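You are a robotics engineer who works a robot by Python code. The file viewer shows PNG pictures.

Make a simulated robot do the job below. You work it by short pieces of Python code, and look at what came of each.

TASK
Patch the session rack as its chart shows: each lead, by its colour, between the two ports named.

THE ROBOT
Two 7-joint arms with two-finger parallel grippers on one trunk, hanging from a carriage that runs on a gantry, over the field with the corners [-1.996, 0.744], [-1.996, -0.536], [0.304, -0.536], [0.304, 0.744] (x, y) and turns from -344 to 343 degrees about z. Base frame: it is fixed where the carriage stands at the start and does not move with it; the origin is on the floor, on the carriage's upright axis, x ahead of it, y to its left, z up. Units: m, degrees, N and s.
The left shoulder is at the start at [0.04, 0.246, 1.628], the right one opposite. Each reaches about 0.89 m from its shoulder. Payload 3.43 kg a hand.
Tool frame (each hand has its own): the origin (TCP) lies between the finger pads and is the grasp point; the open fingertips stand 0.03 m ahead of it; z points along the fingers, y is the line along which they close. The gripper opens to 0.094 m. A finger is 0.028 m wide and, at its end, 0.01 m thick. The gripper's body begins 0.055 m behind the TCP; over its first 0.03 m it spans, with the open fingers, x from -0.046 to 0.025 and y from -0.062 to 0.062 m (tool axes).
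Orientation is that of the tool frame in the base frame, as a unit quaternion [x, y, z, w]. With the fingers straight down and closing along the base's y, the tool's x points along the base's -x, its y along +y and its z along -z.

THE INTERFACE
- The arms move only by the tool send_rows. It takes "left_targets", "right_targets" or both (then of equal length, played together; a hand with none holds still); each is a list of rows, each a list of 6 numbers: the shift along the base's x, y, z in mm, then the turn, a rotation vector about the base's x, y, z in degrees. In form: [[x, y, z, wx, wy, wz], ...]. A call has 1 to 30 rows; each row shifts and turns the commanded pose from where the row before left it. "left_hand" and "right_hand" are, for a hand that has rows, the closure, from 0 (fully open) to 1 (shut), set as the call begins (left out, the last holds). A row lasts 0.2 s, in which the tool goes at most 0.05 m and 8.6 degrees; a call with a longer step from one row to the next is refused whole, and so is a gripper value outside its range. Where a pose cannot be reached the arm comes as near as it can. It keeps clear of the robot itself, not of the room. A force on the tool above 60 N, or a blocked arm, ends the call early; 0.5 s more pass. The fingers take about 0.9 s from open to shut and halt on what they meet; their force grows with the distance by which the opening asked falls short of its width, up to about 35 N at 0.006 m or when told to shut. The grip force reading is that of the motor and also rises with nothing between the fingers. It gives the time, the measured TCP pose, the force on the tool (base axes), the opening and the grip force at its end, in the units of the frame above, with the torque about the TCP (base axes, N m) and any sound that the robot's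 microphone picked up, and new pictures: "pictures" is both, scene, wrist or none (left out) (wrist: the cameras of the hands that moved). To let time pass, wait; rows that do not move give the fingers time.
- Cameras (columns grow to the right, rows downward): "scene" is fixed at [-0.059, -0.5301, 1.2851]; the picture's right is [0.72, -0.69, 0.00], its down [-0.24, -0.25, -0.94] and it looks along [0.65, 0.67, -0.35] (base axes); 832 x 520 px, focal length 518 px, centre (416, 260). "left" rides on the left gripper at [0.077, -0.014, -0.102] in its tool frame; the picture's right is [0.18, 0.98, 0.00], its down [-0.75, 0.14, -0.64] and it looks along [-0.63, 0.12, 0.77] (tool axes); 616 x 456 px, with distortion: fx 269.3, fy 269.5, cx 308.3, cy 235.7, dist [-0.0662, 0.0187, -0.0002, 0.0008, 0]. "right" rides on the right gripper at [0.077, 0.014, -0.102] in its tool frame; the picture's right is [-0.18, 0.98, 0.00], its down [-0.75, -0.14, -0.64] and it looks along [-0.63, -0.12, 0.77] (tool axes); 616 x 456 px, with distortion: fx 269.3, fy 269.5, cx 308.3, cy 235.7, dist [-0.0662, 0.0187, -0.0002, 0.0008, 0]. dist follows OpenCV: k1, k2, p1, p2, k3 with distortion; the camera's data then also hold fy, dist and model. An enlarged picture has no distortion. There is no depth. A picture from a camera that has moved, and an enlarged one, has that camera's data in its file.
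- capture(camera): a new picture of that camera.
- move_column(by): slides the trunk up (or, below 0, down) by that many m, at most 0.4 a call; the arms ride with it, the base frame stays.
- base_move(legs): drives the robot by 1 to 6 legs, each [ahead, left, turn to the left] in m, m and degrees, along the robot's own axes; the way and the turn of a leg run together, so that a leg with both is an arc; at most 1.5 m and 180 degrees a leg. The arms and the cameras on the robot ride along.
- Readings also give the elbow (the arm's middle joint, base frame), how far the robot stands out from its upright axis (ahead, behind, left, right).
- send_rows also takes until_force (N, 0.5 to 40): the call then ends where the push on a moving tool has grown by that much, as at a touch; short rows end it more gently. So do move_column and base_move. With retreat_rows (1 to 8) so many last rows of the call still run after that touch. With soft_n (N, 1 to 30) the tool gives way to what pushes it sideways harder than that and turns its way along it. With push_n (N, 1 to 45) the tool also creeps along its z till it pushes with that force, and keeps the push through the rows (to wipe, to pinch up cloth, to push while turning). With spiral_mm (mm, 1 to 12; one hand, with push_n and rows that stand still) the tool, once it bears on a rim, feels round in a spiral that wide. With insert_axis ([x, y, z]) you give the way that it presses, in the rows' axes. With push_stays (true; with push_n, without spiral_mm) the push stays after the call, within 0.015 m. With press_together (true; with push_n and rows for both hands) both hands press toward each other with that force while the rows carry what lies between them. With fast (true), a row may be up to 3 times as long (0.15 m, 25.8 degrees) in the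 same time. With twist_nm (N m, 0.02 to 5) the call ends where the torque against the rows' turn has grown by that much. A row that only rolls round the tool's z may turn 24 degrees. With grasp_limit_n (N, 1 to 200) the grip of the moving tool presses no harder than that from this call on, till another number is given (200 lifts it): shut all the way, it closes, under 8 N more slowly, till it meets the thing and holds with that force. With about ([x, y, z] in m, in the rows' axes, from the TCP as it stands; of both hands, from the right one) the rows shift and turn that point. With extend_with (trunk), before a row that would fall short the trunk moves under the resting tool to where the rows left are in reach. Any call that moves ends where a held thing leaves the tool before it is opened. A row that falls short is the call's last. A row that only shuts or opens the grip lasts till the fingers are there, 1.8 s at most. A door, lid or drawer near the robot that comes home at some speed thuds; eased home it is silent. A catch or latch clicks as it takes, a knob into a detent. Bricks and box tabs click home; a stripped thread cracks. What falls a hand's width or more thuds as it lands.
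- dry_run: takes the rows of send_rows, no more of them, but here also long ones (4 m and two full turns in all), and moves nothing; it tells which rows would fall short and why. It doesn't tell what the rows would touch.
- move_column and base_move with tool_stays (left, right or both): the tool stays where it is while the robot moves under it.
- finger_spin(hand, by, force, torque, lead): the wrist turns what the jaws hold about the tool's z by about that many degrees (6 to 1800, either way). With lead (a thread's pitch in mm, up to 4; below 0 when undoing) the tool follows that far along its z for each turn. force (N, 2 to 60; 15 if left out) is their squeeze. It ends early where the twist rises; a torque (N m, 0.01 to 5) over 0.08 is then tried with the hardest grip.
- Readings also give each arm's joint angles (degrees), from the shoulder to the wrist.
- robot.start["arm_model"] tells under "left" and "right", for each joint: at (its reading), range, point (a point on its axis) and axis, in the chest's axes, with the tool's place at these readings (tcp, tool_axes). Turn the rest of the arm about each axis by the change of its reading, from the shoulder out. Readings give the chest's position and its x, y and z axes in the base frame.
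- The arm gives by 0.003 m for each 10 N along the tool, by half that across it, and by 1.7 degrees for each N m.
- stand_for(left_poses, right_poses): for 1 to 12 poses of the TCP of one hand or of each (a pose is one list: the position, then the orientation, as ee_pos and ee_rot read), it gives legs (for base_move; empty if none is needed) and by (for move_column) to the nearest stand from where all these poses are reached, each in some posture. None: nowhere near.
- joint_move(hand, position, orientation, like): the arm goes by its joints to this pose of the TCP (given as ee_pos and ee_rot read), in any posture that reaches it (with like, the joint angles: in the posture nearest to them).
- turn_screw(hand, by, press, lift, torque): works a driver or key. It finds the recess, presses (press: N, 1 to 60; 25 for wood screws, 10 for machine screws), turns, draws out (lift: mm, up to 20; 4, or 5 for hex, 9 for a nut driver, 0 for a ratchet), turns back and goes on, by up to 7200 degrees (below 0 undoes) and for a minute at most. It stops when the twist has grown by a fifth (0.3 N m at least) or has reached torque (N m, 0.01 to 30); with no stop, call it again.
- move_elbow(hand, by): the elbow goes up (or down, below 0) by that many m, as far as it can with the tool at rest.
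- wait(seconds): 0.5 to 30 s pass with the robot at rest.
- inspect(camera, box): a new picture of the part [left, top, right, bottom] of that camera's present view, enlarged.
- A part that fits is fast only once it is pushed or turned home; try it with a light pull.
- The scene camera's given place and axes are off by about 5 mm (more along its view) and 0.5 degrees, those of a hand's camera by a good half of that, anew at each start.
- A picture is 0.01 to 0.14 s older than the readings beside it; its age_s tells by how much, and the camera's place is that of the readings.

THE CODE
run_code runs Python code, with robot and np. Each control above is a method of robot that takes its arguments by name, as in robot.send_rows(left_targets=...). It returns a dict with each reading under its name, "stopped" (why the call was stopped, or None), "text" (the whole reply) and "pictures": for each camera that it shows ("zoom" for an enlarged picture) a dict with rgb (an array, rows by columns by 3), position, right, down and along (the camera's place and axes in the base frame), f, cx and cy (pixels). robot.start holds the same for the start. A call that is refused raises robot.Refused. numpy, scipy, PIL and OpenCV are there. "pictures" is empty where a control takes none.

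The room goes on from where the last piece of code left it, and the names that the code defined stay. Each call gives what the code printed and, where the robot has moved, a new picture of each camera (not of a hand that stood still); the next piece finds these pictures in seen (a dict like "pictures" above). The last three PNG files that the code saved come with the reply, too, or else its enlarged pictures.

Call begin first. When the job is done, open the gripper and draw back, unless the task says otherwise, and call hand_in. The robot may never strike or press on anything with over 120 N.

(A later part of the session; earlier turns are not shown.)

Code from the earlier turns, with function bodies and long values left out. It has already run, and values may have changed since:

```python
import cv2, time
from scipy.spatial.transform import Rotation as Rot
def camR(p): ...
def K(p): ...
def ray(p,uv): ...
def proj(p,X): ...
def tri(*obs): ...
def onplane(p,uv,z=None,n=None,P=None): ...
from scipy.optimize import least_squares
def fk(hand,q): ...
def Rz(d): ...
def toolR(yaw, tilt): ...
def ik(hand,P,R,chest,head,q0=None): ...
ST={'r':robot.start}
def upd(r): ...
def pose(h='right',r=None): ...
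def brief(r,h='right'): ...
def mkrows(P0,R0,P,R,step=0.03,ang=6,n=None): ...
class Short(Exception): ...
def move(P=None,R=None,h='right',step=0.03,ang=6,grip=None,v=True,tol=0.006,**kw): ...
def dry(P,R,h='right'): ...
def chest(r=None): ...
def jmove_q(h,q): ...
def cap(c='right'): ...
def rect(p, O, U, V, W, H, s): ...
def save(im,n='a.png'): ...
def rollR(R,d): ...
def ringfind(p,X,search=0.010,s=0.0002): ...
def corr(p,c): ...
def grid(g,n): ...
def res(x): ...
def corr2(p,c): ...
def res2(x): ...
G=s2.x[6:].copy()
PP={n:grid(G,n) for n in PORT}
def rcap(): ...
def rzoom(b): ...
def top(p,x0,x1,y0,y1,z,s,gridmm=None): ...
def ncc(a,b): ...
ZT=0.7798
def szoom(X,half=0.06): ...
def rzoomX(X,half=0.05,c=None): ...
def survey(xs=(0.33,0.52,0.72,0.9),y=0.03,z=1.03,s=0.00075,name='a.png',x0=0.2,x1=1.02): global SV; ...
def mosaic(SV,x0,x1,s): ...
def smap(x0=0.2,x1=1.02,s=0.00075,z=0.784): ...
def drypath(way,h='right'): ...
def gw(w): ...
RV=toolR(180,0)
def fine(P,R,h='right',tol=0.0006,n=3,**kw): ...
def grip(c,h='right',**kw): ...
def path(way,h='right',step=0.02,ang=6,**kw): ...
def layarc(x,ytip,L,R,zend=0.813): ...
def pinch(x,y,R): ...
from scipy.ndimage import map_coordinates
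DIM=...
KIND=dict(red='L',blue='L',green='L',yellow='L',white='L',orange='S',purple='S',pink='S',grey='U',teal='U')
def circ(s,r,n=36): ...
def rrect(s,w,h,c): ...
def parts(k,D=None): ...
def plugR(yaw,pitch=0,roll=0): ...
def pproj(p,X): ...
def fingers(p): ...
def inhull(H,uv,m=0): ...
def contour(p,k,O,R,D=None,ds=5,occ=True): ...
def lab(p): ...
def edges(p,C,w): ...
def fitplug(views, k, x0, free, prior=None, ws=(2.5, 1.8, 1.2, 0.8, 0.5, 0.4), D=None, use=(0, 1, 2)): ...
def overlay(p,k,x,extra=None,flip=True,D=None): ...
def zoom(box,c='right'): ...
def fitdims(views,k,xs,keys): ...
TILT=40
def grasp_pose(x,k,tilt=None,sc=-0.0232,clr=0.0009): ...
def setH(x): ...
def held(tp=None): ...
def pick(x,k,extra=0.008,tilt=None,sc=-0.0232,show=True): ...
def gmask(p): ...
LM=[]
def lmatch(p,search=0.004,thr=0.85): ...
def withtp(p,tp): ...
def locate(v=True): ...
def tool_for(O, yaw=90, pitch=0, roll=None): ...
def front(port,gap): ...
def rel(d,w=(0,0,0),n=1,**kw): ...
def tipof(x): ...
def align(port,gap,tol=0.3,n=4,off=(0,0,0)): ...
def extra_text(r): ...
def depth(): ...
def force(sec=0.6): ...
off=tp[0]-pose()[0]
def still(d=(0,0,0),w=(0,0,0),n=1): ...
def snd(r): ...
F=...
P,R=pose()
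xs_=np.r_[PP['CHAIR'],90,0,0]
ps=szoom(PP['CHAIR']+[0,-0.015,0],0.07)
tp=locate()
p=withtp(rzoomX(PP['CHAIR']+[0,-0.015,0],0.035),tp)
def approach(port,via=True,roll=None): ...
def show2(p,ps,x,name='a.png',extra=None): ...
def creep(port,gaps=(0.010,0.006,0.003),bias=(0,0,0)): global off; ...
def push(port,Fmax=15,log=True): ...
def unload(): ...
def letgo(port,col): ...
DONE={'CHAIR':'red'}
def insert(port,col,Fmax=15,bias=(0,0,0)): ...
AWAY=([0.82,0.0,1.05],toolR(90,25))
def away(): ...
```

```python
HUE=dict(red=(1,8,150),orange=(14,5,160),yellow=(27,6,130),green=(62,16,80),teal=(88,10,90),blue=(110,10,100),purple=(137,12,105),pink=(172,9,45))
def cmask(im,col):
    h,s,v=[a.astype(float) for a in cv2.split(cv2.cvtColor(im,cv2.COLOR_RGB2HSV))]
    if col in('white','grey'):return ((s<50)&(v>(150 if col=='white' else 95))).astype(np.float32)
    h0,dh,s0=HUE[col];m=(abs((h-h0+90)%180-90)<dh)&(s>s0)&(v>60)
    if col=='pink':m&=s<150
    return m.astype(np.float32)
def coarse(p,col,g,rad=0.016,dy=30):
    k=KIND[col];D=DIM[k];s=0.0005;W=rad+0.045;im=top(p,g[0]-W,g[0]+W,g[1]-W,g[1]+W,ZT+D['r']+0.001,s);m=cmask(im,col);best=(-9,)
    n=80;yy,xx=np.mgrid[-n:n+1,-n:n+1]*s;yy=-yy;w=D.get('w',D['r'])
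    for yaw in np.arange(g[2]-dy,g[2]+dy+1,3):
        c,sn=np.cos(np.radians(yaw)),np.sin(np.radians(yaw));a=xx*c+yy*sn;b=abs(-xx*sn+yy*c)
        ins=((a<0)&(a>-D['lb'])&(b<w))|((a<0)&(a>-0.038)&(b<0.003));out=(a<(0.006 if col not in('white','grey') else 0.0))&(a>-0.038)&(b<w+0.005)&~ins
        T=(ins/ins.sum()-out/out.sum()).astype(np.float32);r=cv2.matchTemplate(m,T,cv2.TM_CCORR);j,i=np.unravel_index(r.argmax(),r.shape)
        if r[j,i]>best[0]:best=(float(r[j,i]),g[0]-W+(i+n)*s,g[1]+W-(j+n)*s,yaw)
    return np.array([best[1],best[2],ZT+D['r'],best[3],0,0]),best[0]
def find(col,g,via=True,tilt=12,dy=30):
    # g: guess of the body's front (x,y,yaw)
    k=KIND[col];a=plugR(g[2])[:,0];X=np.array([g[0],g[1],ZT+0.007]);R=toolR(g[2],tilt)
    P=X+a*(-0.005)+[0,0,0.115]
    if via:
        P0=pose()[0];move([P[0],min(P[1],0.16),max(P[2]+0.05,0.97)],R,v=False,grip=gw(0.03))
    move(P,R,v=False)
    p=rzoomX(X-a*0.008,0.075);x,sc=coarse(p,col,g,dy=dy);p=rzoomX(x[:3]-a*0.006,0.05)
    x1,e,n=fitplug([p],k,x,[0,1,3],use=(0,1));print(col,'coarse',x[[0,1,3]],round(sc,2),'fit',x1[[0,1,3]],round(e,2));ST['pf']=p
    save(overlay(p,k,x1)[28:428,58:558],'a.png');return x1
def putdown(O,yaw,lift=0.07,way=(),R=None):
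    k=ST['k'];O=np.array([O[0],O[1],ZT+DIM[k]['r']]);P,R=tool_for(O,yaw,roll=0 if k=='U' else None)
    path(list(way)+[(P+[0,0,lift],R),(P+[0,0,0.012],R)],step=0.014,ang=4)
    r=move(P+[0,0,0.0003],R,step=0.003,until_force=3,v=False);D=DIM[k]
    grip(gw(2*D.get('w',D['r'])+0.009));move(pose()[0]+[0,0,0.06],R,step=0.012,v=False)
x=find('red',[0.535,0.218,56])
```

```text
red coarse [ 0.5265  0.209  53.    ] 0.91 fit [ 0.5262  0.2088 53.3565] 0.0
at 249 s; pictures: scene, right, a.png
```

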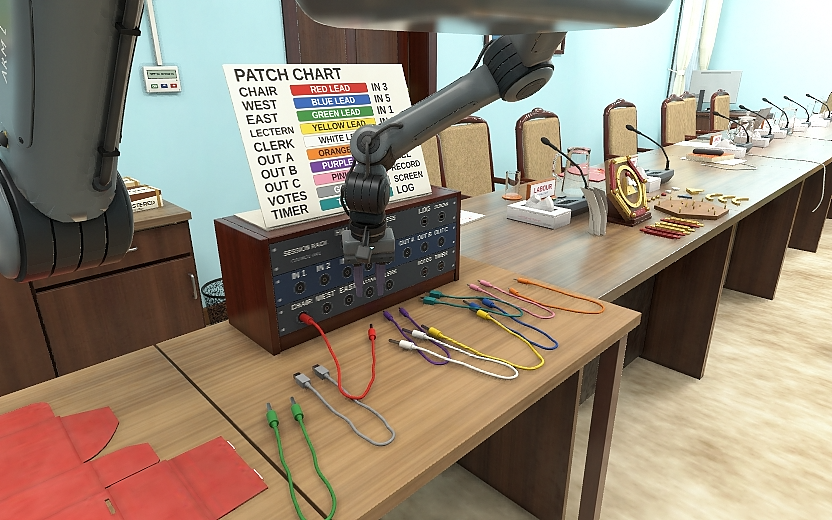

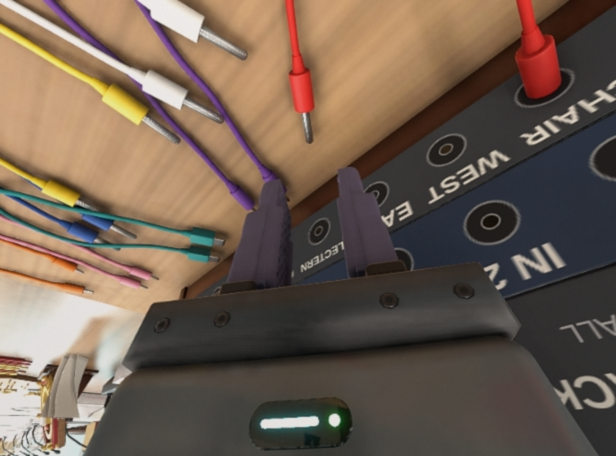

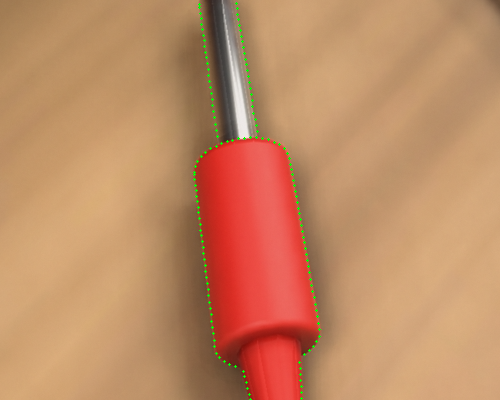

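```python
GP=np.array([[x,y,z] for x in(-0.046,0.025) for y in(-0.062,0,0.062) for z in(-0.085,-0.055)]+[[0.055*np.cos(t),0.055*np.sin(t),z] for t in np.linspace(0,6.28,12) for z in(-0.11,-0.17,-0.24)]+[[0.077+a,0.014+b,-0.102+c] for a in(-0.025,0.025) for b in(-0.025,0.025) for c in(-0.025,0.025)])
def clear(P,R):
    X=GP@R.T+P;lim=np.where(X[:,2]<1.015,0.268,0.275+(X[:,2]-1.015)*0.2);m=(X[:,0]>0.325)&(X[:,0]<0.89)&(X[:,2]<1.32)
    return float((lim-X[:,1])[m].min()) if m.any() else 1.
_move=move
def move(P=None,R=None,h='right',**kw):
    if h=='right':
        P0,R0=pose();c=clear(P0 if P is None else np.array(P,float),R0 if R is None else R)
        if c<0.004:raise Short(f'too near the rack {c:.3f}')
    return _move(P,R,h=h,**kw)
def find(col,g,via=True,tilt=12,dy=30):
    k=KIND[col];a=plugR(g[2])[:,0];X=np.array([g[0],g[1],ZT+0.007]);R=toolR(g[2],tilt)
    P=X+a*(-0.005)+[0,0,0.115]
    while clear(P,R)<0.02:tilt+=3;R=toolR(g[2],tilt);P=P+[0,-0.002,-0.002]
    if via:move([P[0],min(P[1],0.15),max(P[2]+0.06,0.97)],R,v=False,grip=gw(0.03))
    move(P,R,v=False,grip=gw(0.03))
    p=rzoomX(X-a*0.008,0.075);x,sc=coarse(p,col,g,dy=dy);p=rzoomX(x[:3]-a*0.006,0.05)
    x1,e,n=fitplug([p],k,x,[0,1,3],use=(0,1));print(col,'coarse',x[[0,1,3]],round(sc,2),'fit',x1[[0,1,3]],round(e,2));ST['pf']=p
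    save(overlay(p,k,x1)[28:428,58:558],'a.png');return x1
print(clear(*pose()))
P,R=grasp_pose(x,'L');move(P+[0,0,0.06],R,v=False)
im=pick(x,'L')
P,R=pose();move(P+[0,-0.01,0.06],R,step=0.012,v=False)
w1=tool_for([0.46,0.17,0.98],75);w2=tool_for([0.33,0.2,0.98],100)
putdown([0.285,0.25],105,way=[w1,w2])
move([0.35,0.12,1.0],toolR(90,30),v=False);away();save(smap())
```

```text
-0.007356957285581389
refit [ 0.5275  0.2103  0.7873 53.4574  0.      0.    ] 0.1
off [ 0.0623  2.1069 -0.4804]
right pos [0.5087 0.1868 0.8121] F [0.4, 0.4, 0.2] M [-0.01, 0.01, 0.02] w 0.013 g 35.0 stop None
gripped [ 0.5286  0.2131  0.7873 53.137   0.      0.    ] 0.06 57
at 277 s; pictures: scene, right, a.png
```

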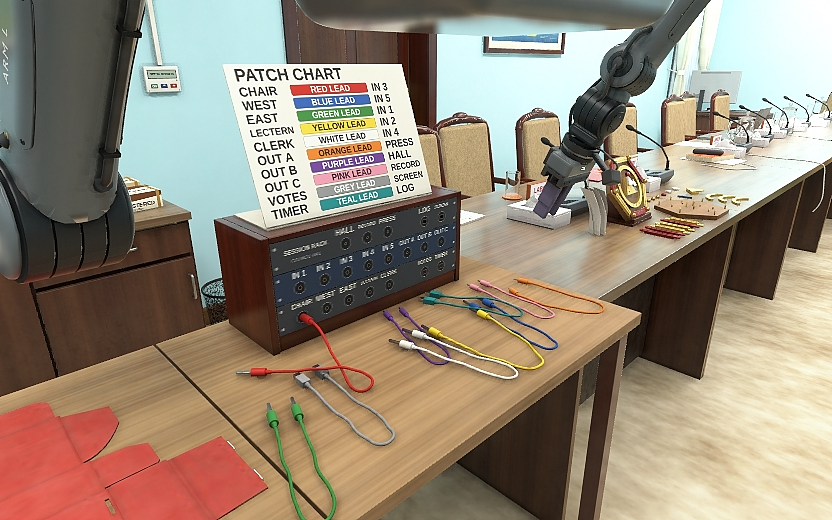

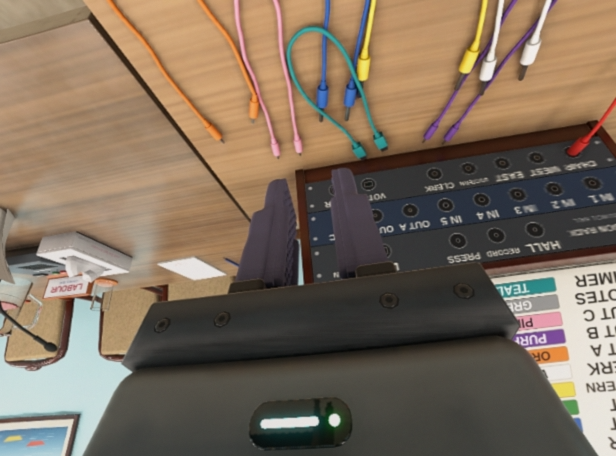

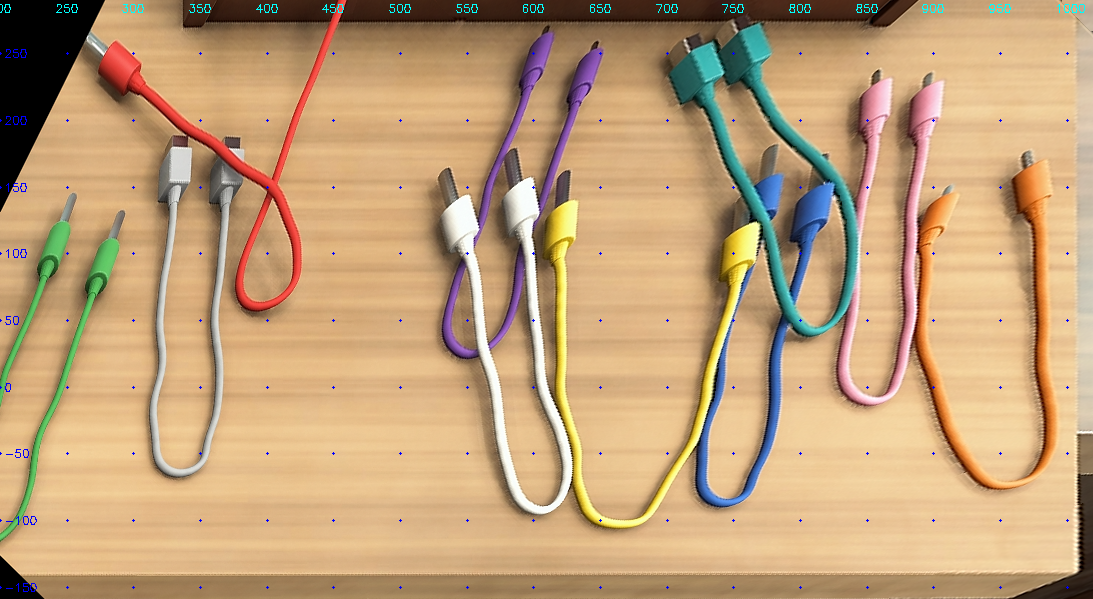

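```python
def hover(x,y,R=RV):
    move([x,y,0.95],R,grip=gw(0.024),v=False);move([x,y,0.85],R,v=False)
    p=rzoomX([x,y,0.782],0.05);save(top(p,x-0.045,x+0.045,y-0.035,y+0.045,0.782,0.00025,10),'a.png');return p
def apex(p,col,x,y):
    s=0.00025;im=top(p,x-0.02,x+0.02,y-0.012,y+0.014,0.782,s);m=cmask(im,col)>0;jj,ii=np.nonzero(m);j=jj.max();sel=jj>j-6
    return x-0.02+ii[sel].mean()*s,y+0.014-j*s+0.0022
R3=toolR(230,0)
ok=drypath([([0.605,-0.09,0.95],RV),([0.605,-0.09,0.811],RV),([0.58,0.04,1.0],RV),([0.565,0.13,1.12],RV),([0.475,0.16,1.1],R3),([0.475,0.0,0.98],R3),([0.475,-0.09,0.813],toolR(200,0))])
if ok:
    p=hover(0.605,-0.09);print(apex(p,'white',0.605,-0.09))
```

```text
18 every row is in reach
(np.float64(0.60075), np.float64(-0.09855000000000001))
at 282 s; pictures: scene, right, a.png
```

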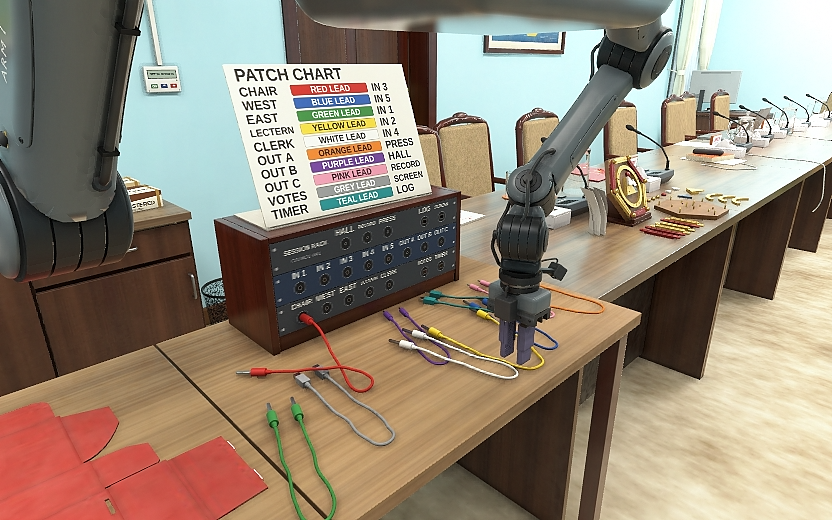

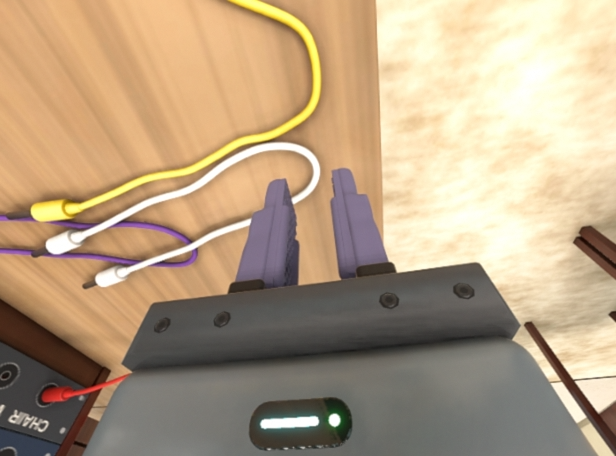

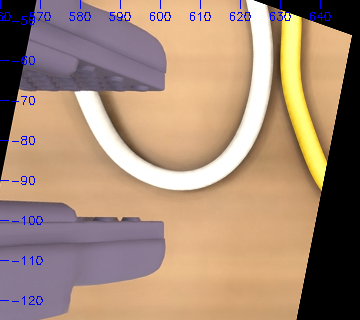

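```python
pinch(0.604,-0.086,RV)
path([([0.602,-0.07,0.87],RV),([0.585,0.02,0.99],RV),([0.568,0.12,1.06],RV),([0.565,0.125,1.115],RV),([0.485,0.15,1.115],RV)],step=0.018)
upd(robot.wait(seconds=2));brief(ST['r'])
def hang(x,y):
    p=szoom([x,y,0.94],0.32);im=rect(p,[x-0.13,y,1.15],[1,0,0],[0,0,-1],260,380,0.001)
    for u in range(30,260,50):cv2.putText(im,f'{x*1000-130+u:.0f}',(u-12,375),0,0.35,(255,0,0),1)
    for v in range(50,380,50):cv2.putText(im,f'{1150-v}',(0,v+4),0,0.35,(255,0,0),1)
    save(im)
hang(0.485,0.15)
```

```text
right pos [ 0.6042 -0.0855  0.8102] F [-0.1, 0.3, 0.0] M [0.02, -0.02, 0.01] w 0.004 g 20.0 stop None
right pos [0.4856 0.1501 1.1141] F [0.1, 0.2, -1.0] M [-0.02, 0.01, 0.0] w 0.0042 g 19.8 stop None
at 296 s; pictures: scene, right, a.png
```

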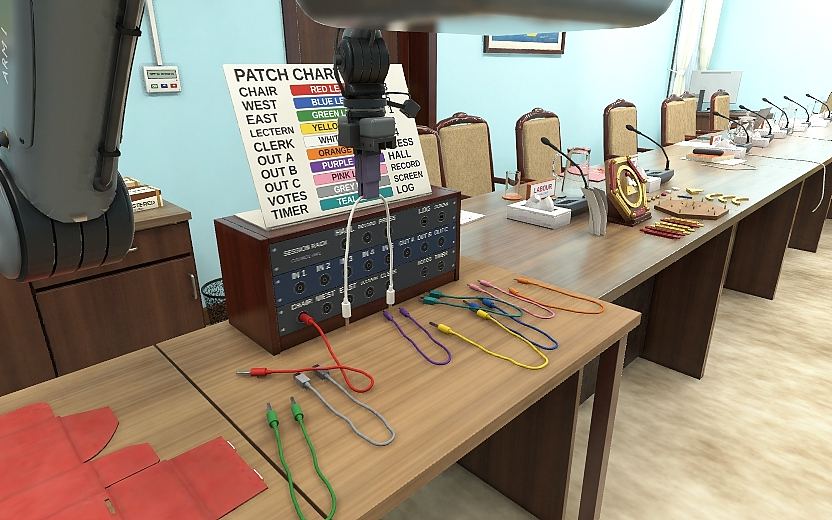

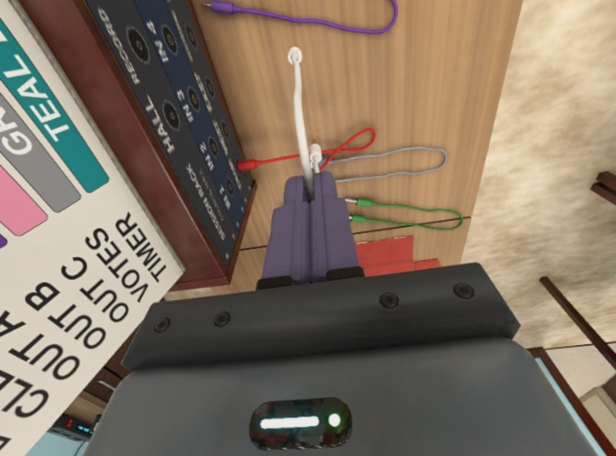

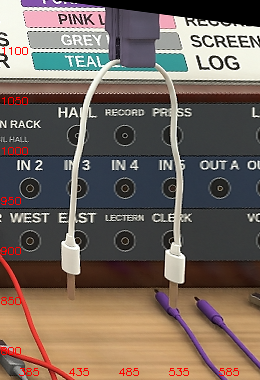

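```python
path([([0.487,0.18,1.09],R3)],step=0.012,ang=4);upd(robot.wait(seconds=1.5))
path(layarc(0.483,0.175,0.255,R3),step=0.015)
R4=toolR(190,0);path([([0.485,-0.10,0.813],R4)],step=0.004,ang=5)
grip(gw(0.02));move([0.485,-0.10,0.92],R4,v=False)
p=hover(0.553,0.028)
```

```text
at 319 s; pictures: scene, right, a.png
```

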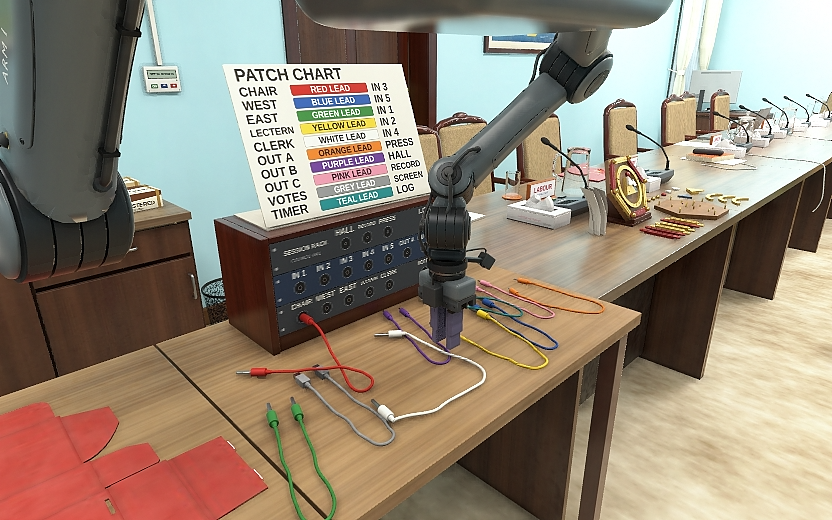

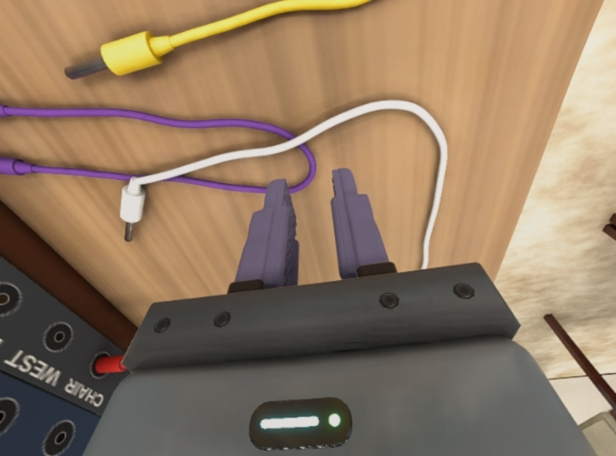

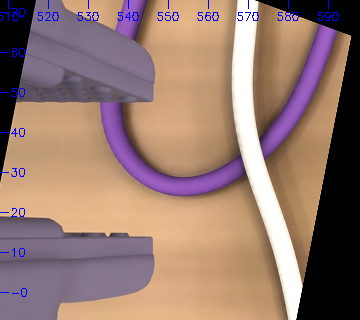

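```python
move([0.56,0.0,0.98],RV,v=False);move([0.7,0.0,1.02],toolR(135,12),v=False);away();save(smap())
```

```text
at 324 s; pictures: scene, right, a.png
```

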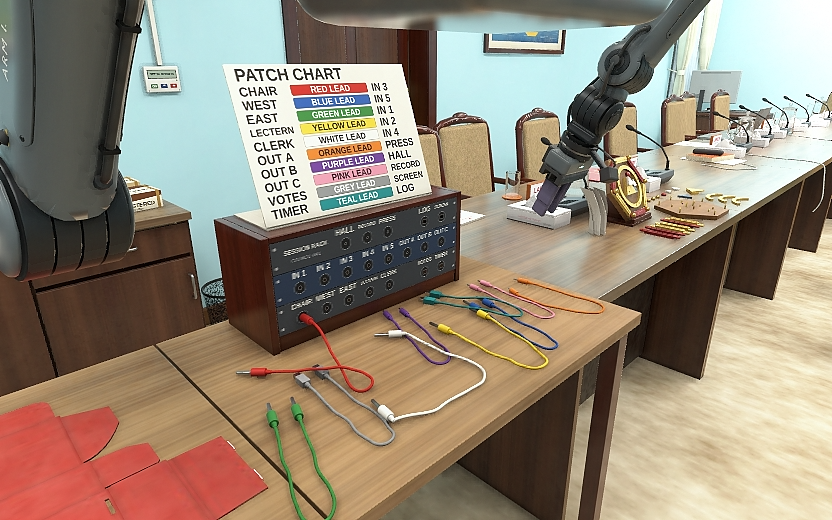

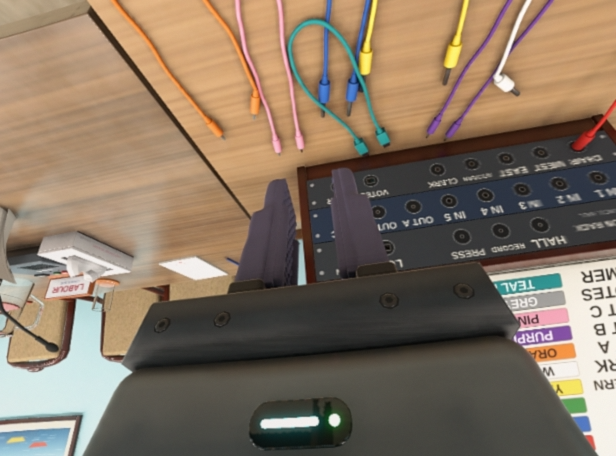

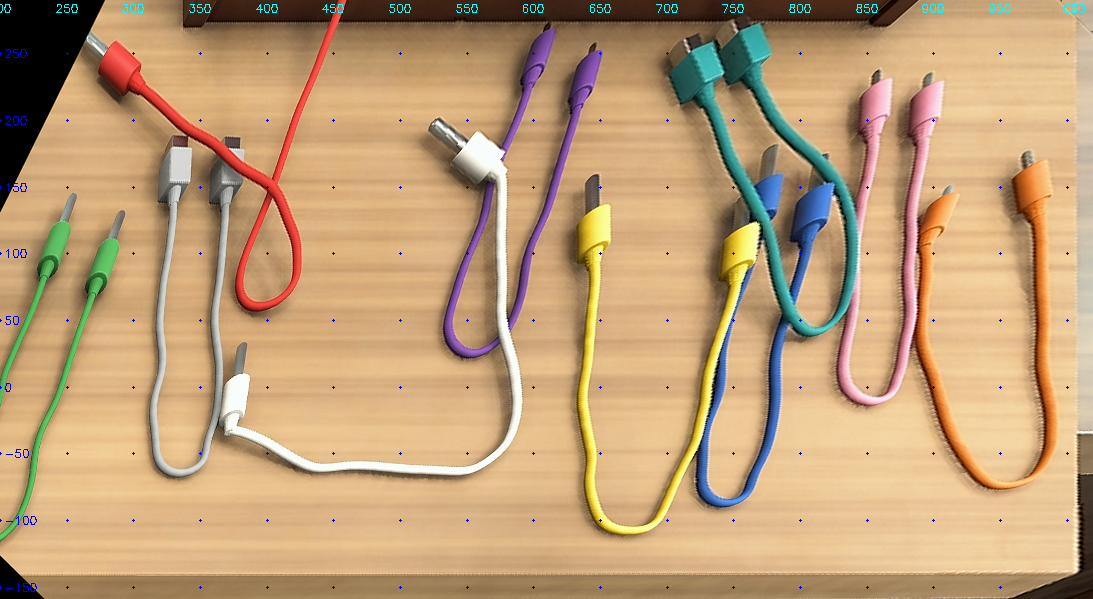

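```python
x=find('white',[0.538,0.177,142])
p=ST['pf'];p=rzoomX(x[:3],0.09);save(top(p,0.49,0.61,0.10,0.22,0.785,0.0003,20),'b.png')
```

```text
white coarse [  0.541   0.175 142.   ] 0.92 fit [  0.5413   0.1753 141.101 ] 0.09
at 328 s; pictures: scene, right, a.png, b.png
```

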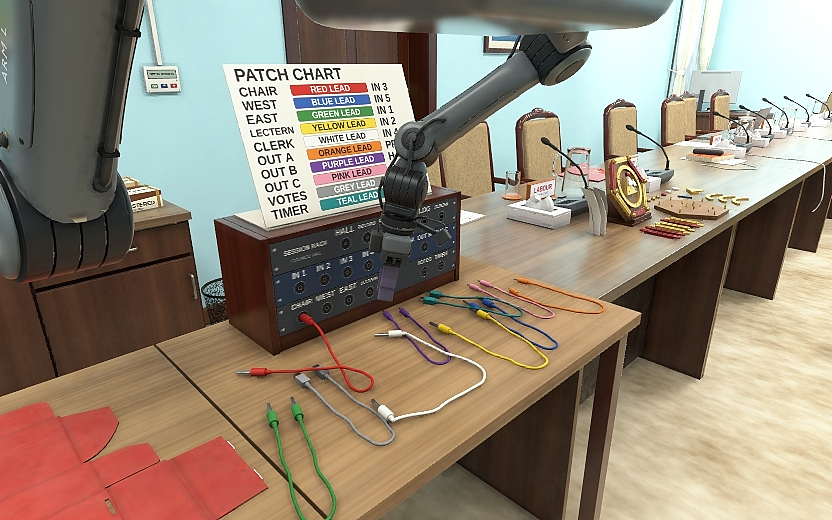

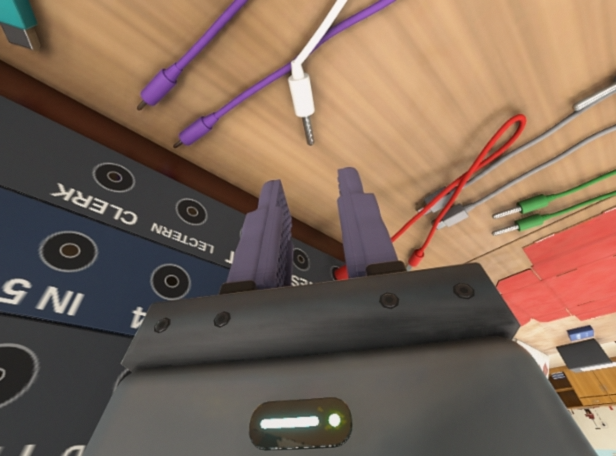

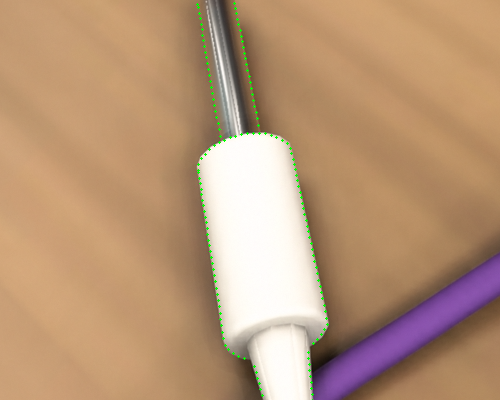

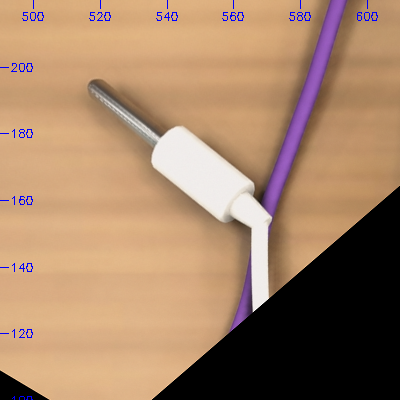

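```python
P,R=grasp_pose(x,'L',sc=-0.016);move(P+[0,0,0.06],R,v=False)
im=pick(x,'L',sc=-0.016)
putdown([0.515,0.175],115,lift=0.025,way=[(pose()[0]+[0,0,0.025],pose()[1])])
x=find('white',[0.515,0.175,115],via=False)
P,R=grasp_pose(x,'L');move(P+[0,0,0.06],R,v=False)
im=pick(x,'L');move(pose()[0]+[0,0,0.055],step=0.012,v=False)
p,ps,tp,x=approach('CLERK');show2(p,ps,x,'b.png',[PP['CLERK']])
```

```text
refit [  0.539    0.1767   0.7873 141.231    0.       0.    ] 0.17
off [-1.3399 -0.4217  0.6196]
right pos [0.5576 0.1612 0.8136] F [0.2, -0.1, -0.2] M [0.02, 0.01, -0.02] w 0.0136 g 34.7 stop None
gripped [  0.5386   0.177    0.7873 141.263    0.       0.    ] 0.09 80
right pos [0.5252 0.1534 0.8144] F [0.3, -0.6, 0.8] M [0.03, 0.01, -0.02] w 0.0136 g 34.8 stop stopped in row 5 (right hand): the force on the tool changed by as much as was asked; the commanded pose now lies on the row's line, as far along as the tool got
white coarse [  0.5285   0.176  106.    ] 0.95 fit [  0.5278   0.1783 106.0921] 0.08
refit [  0.5292   0.1802   0.7873 106.4507   0.       0.    ] 0.11
off [-0.5442  0.3052 -0.1804]
right pos [0.5376 0.1499 0.8125] F [0.0, 0.2, -0.3] M [0.0, -0.04, -0.01] w 0.0132 g 34.7 stop None
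gripped [  0.5284   0.1819   0.7873 107.0934   0.       0.    ] 0.08 58
loc [2, 4] [-0.48  0.87  0.05] [ 0.07 -0.01 -0.04] 0.04
at 359 s; pictures: scene, right, a.png, b.png
```

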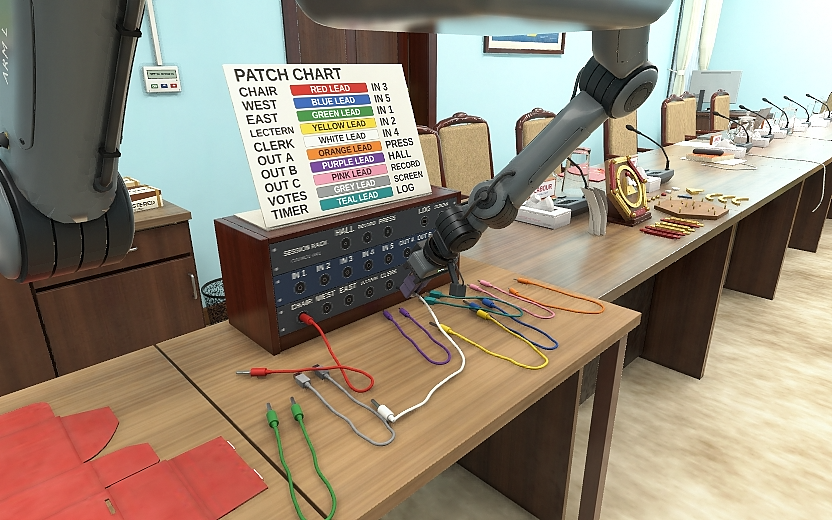

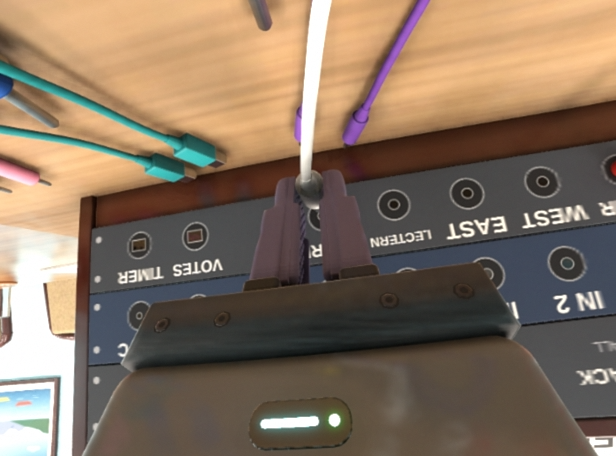

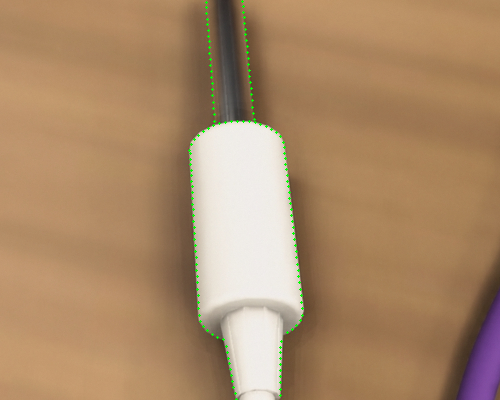

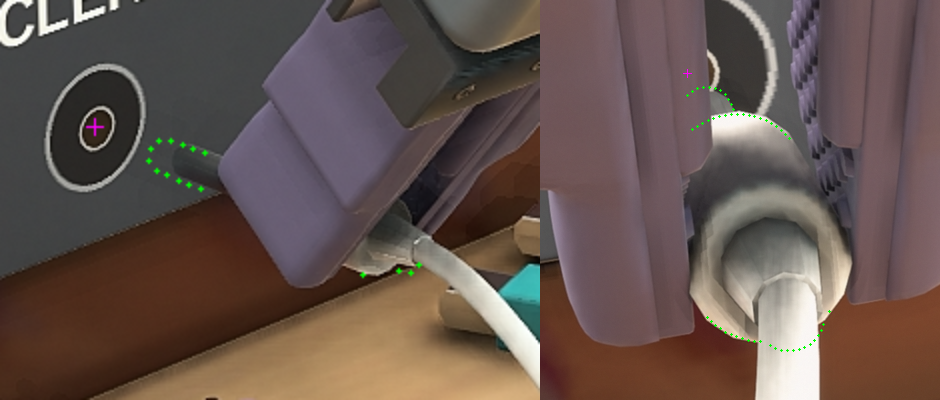

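```python
for x_ in (0.3637,0.8445):
    for z_ in (0.8275,0.865,0.8895,0.927,0.952):LM.append((np.array([x_,G[1],z_]),0.006,0.006))
def locate(v=True):
    ps=[rzoom(b) for b in([0,130,308,358],[308,90,616,318],[130,110,438,338])];P,R=ps[0]['tp'];ob=[lmatch(p,thr=0.8) for p in ps]
    def tp(c):return (P+c[:3],Rot.from_rotvec(c[3:]).as_matrix()@R)
    def f(c):
        e=[(pproj(withtp(p,tp(c)),np.array([o[0] for o in O]))-np.array([o[1] for o in O])).ravel() for p,O in zip(ps,ob) if O]
        return np.concatenate(e+[c[:3]/0.001*0.2,np.degrees(c[3:])/0.2*0.2])
    s=least_squares(f,np.zeros(6),x_scale=[1e-3]*3+[3e-3]*3,loss='soft_l1',f_scale=0.5)
    if v or sum(map(len,ob))<5:print('loc',[len(o) for o in ob],(s.x[:3]*1000).round(2),np.degrees(s.x[3:]).round(2),np.median(abs(s.fun)).round(2))
    return tp(s.x)
def escore(p,k,x):
    C=contour(p,k,x[:3],plugR(*x[3:]),ds=2)
    if len(C)<5:return 0
    us=np.array([c[1] for c in C]);n=np.array([c[2] for c in C]);L=lab(p)
    g=lambda q:np.stack([map_coordinates(L[...,c],[q[:,1],q[:,0]],order=1,mode='nearest') for c in range(3)],-1)
    return float(np.minimum(np.linalg.norm(g(us+n*1.3)-g(us-n*1.3),axis=1),14).mean())
def inhand(tp,name='a.png',pr=(3,3,3,1.0,2.0,1.0)):
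    k=ST['k'];x=held(tp);p=withtp(rzoomX(x[:3]-plugR(*x[3:])[:,0]*0.008,0.03),tp);ps=szoom(x[:3],0.07);ps['tp']=tp
    los=x[:3]-p['position'];los/=np.linalg.norm(los);dd=np.arange(-0.007,0.0071,0.0005)
    sc=[escore(ps,k,np.r_[x[:3]+los*d,x[3:]]) for d in dd];d=dd[int(np.argmax(sc))]
    x1,e,n=fitplug([p,ps],k,np.r_[x[:3]+los*d,x[3:]],[0,1,2,3,4],prior=pr,ws=(1.0,0.7,0.5,0.4))
    R=plugR(*x[3:]);print('inhand los',round(d*1000,1),'d(a,l,u)',(R.T@(x1[:3]-x[:3])*1000).round(1),'dang',(x1[3:]-x[3:]).round(1),round(e,2),n)
    P,Rt=tp;ST['H']=(Rt.T@(x1[:3]-P),Rt.T@plugR(*x1[3:]));print('H',(ST['H'][0]*1000).round(1),(toolR(0,TILT)@(ST['H'][0]-[0.014,0,0.03])*1000).round(1),Rot.from_matrix(toolR(0,TILT)@ST['H'][1]).as_euler('ZYX',degrees=True).round(1))
    show2(p,ps,x1,name);return x1
P,R=tool_for([0.61,0.16,0.85],125);path([(pose()[0]+[0,-0.03,0.005],pose()[1]),(P,R)],step=0.012,ang=4)
tp=locate();x=inhand(tp)
```

```text
loc [6, 0, 1] [ 0.05 -0.84  0.47] [-0.03 -0.09 -0.13] 0.06
inhand los -4.5 d(a,l,u) [-5.7  0.2  1.7] dang [-0.8 -1.9  0. ] 0.06 183
H [-6.2 -0.2 35.8] [19.2 -0.2  8.5] [-0.3  1.6 -0.2]
at 362 s; pictures: scene, right, a.png
```

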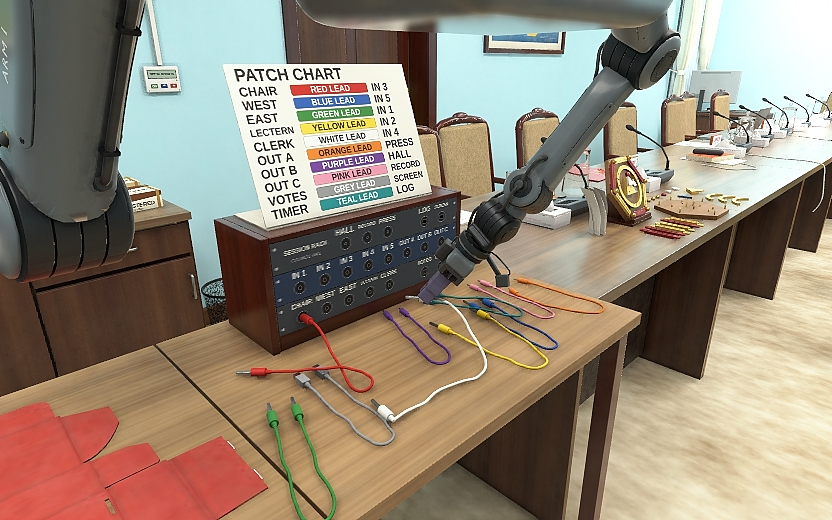

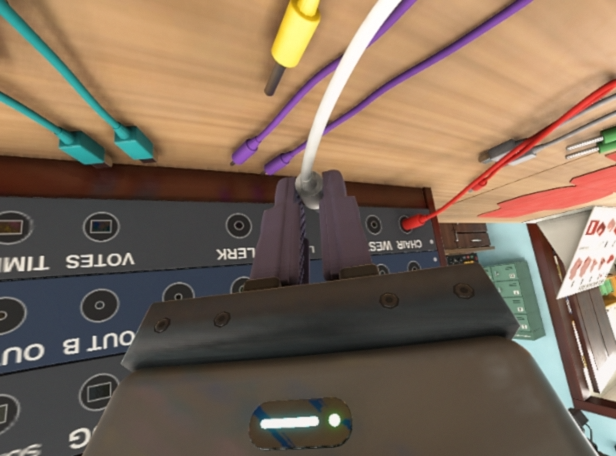

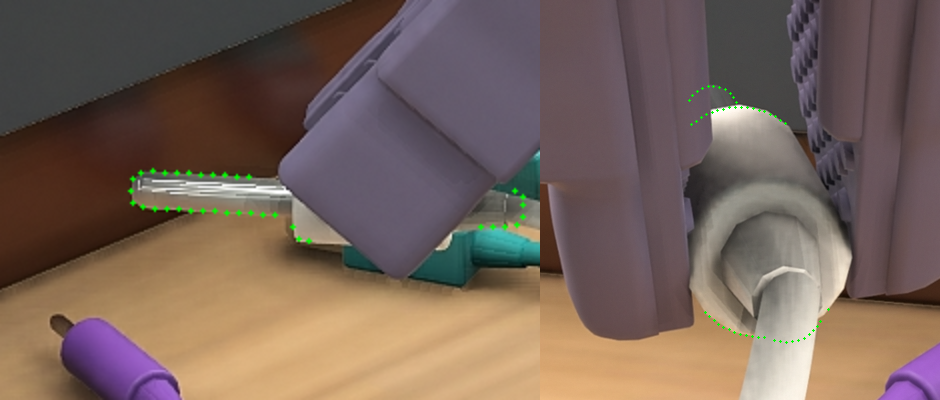

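```python
_contour=contour
def contour(p,k,O,R,D=None,ds=5,occ=True):
    lb=(D or DIM[k])['lb'];return [c for c in _contour(p,k,O,R,D,ds,occ) if c[0][0]>-lb-0.008]
def standout():
    return float((toolR(0,TILT)@(ST['H'][0]-[0.014,0,0.03]))[0]*1000)
def regrip(back):
    global off
    k=ST['k'];D=DIM[k];unload();grip(gw(2*D.get('w',D['r'])+0.005))
    P0,R0=pose();O=held()
    rel([0,-back,0],n=3);grip(1.0);r=grip(1.0);setH(O);print('regrip, standout',round(standout(),1),r['right_gripper_width'],r['right_contact_force'])
    unload()
def push(port,Fmax=15,log=True,upto=None):
    L=DIM[ST['k']]['ls']*1000;snap=False;r,F,M=still();hist=[]
    for i in range(45):
        dep=depth()[1]
        if upto and dep>upto:break
        stp=3.0 if (F[1]>-6 and dep<(upto or L)-4) else 1.6
        d=[np.clip(0.25*F[0],-1,1),stp,np.clip(0.3*F[2]+(0.25 if F[1]<-3 else 0),-1,1.5)]
        r,F,M=still(d,n=2 if stp>2 else 1);s_=snd(r);snap|=bool(s_);hist.append((round(float(depth()[1]),1),*F.round(0).astype(int).tolist(),*s_))
        if F[1]<-Fmax or (snap and F[1]<-12):break
    if log:print(*hist)
    return snap,F
def insert(port,col,Fmax=16,bias=(0,0,0)):
    e=creep(port,bias=bias);L=DIM[ST['k']]['ls']*1000
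    r=rel([e[0],e[1]+3,e[2]],n=6,until_force=4);r,F,M=still();print('entry',depth().round(1),F)
    if F[1]<-3 and depth()[1]<1.8:
        rel([0,-6,0],n=3);print('on the rim');return False
    so=standout();snap=False
    if so<22.0:
        snap,F=push(port,Fmax,upto=L-(22-so)-2)
        if depth()[1]<L*0.55:print('stuck early');unload();return False
        if not snap:regrip(25-so)
    if not snap:snap,F=push(port,Fmax)
    if not snap:print('no snap');unload();return False
    unload();letgo(port,col);return True
p,ps,tp,x=approach('CLERK');show2(p,ps,x,'b.png',[PP['CLERK']])
print(insert('CLERK','white'))
```

```text
loc [4, 5, 2] [-0.67  0.29  0.39] [ 0.03 -0.07  0.08] 0.06
pre [0.3  2.18 0.44] [89.8 -0.2 -0.4]
entry [-0.5  1.7  1.1] [-0.4 -0.9 -1.2]
(3.7, 1, -3, -2) (7.6, 1, 0, -1) (11.0, 0, -3, 1) (11.6, 0, -4, 2) (15.3, 1, -3, -1) (17.6, 0, -5, 0) (17.9, -1, -7, 2) (18.1, 0, -8, 0) (19.8, 0, -9, -1) (19.9, 1, -12, 3) (23.2, 0, -9, -1) (24.7, 0, -10, -1) (25.3, 2, -9, -1)
regrip, standout 25.2 0.0136 [0.5, 0.3, 0.7]
(26.0, 0, -5, 3) (26.1, -1, -9, 4) (26.2, -2, -11, 3) (28.0, 0, -8, -1) (29.2, 0, -9, 0) (31.2, 1, -10, 0, 'heard: snap') (31.2, 0, -14, 2)
white CLERK seat mm [0.  0.6 0.2] [90.2  0.2]
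True
at 406 s; pictures: scene, right, b.png, c.png
```

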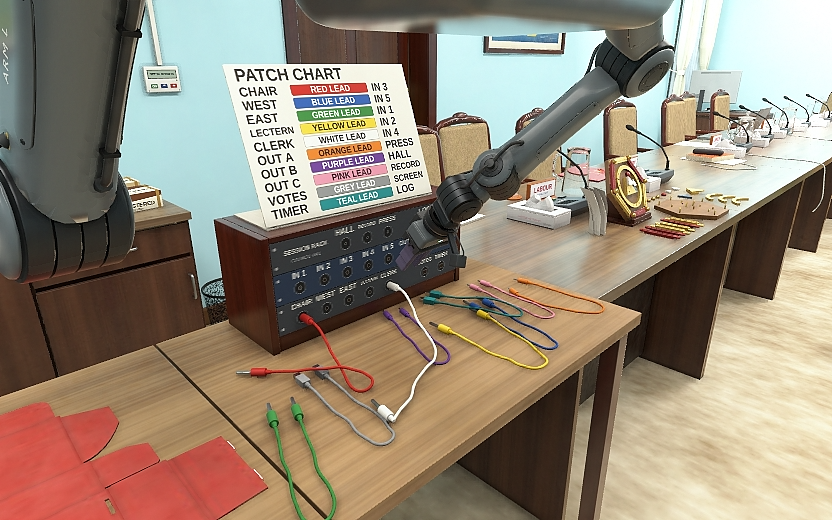

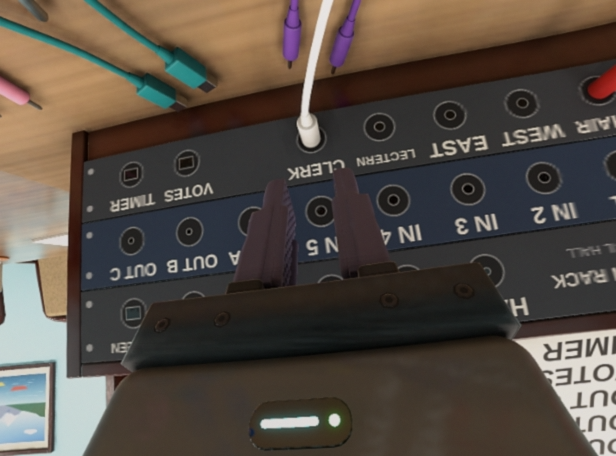

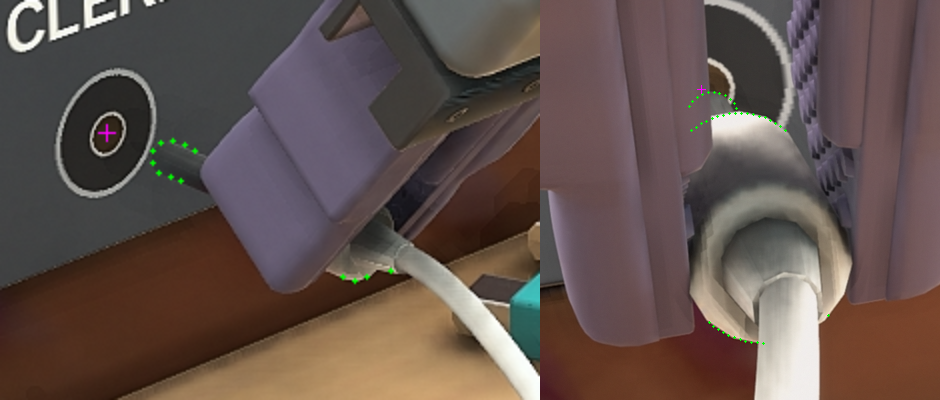

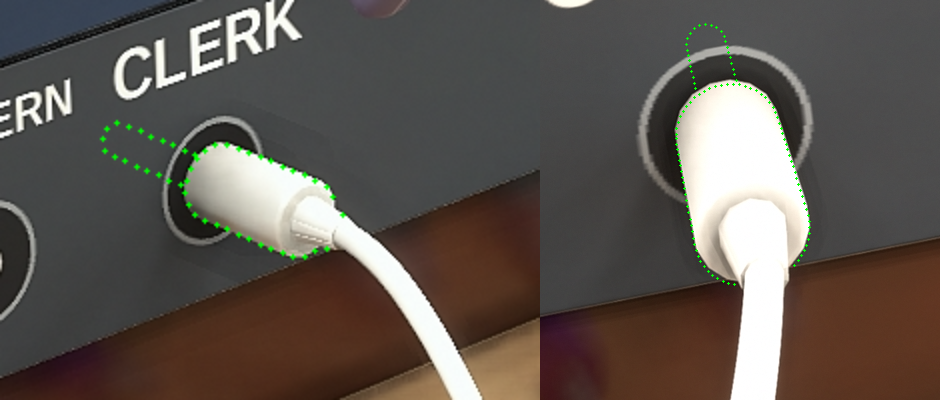

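```python
away();save(smap())
```

```text
at 409 s; pictures: scene, right, a.png
```

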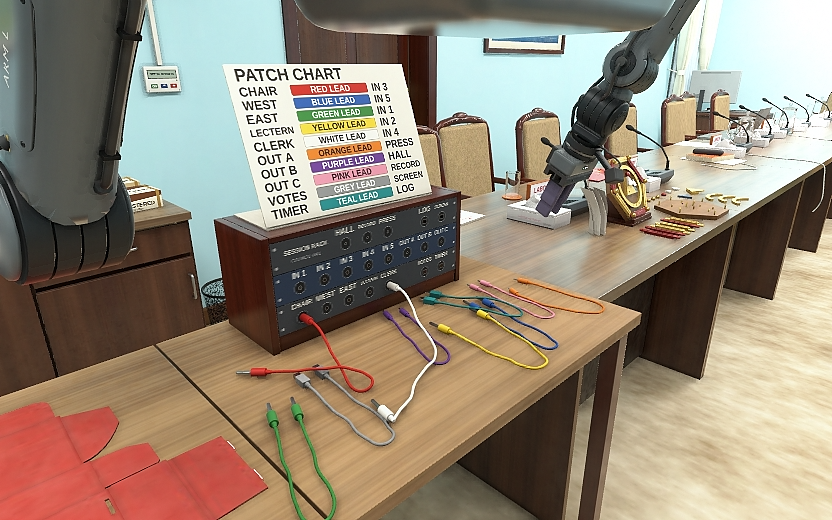

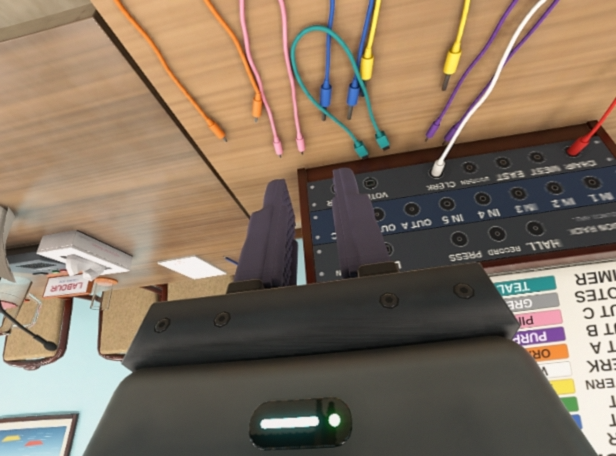

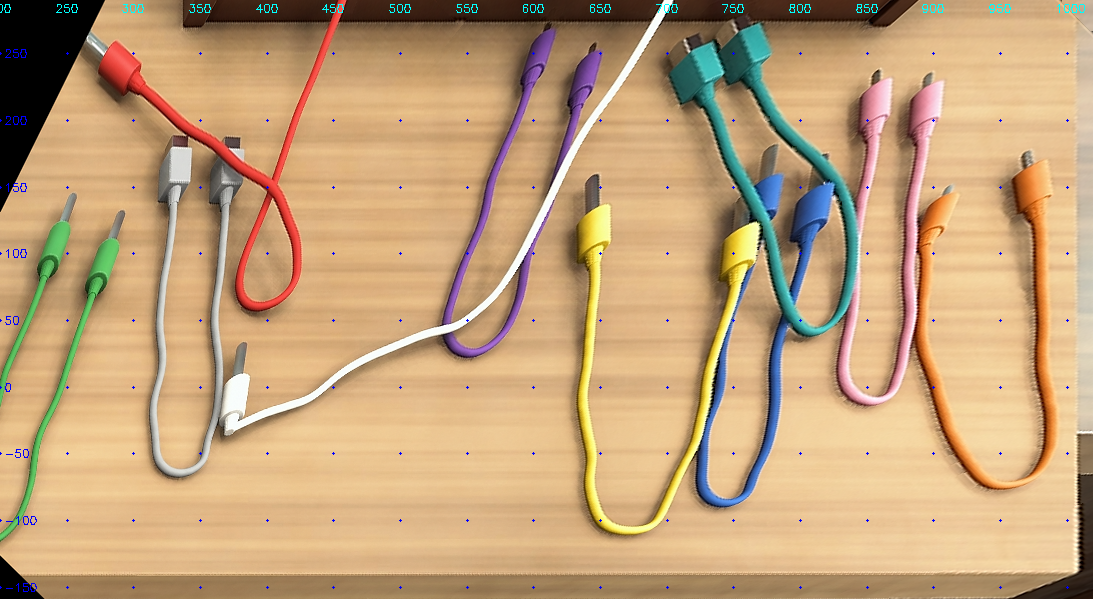

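```python
R5=toolR(205,0)
move([0.7,0.0,1.02],toolR(140,12),v=False)
p=hover(0.475,0.022,R5)
```

```text
at 415 s; pictures: scene, right, a.png
```

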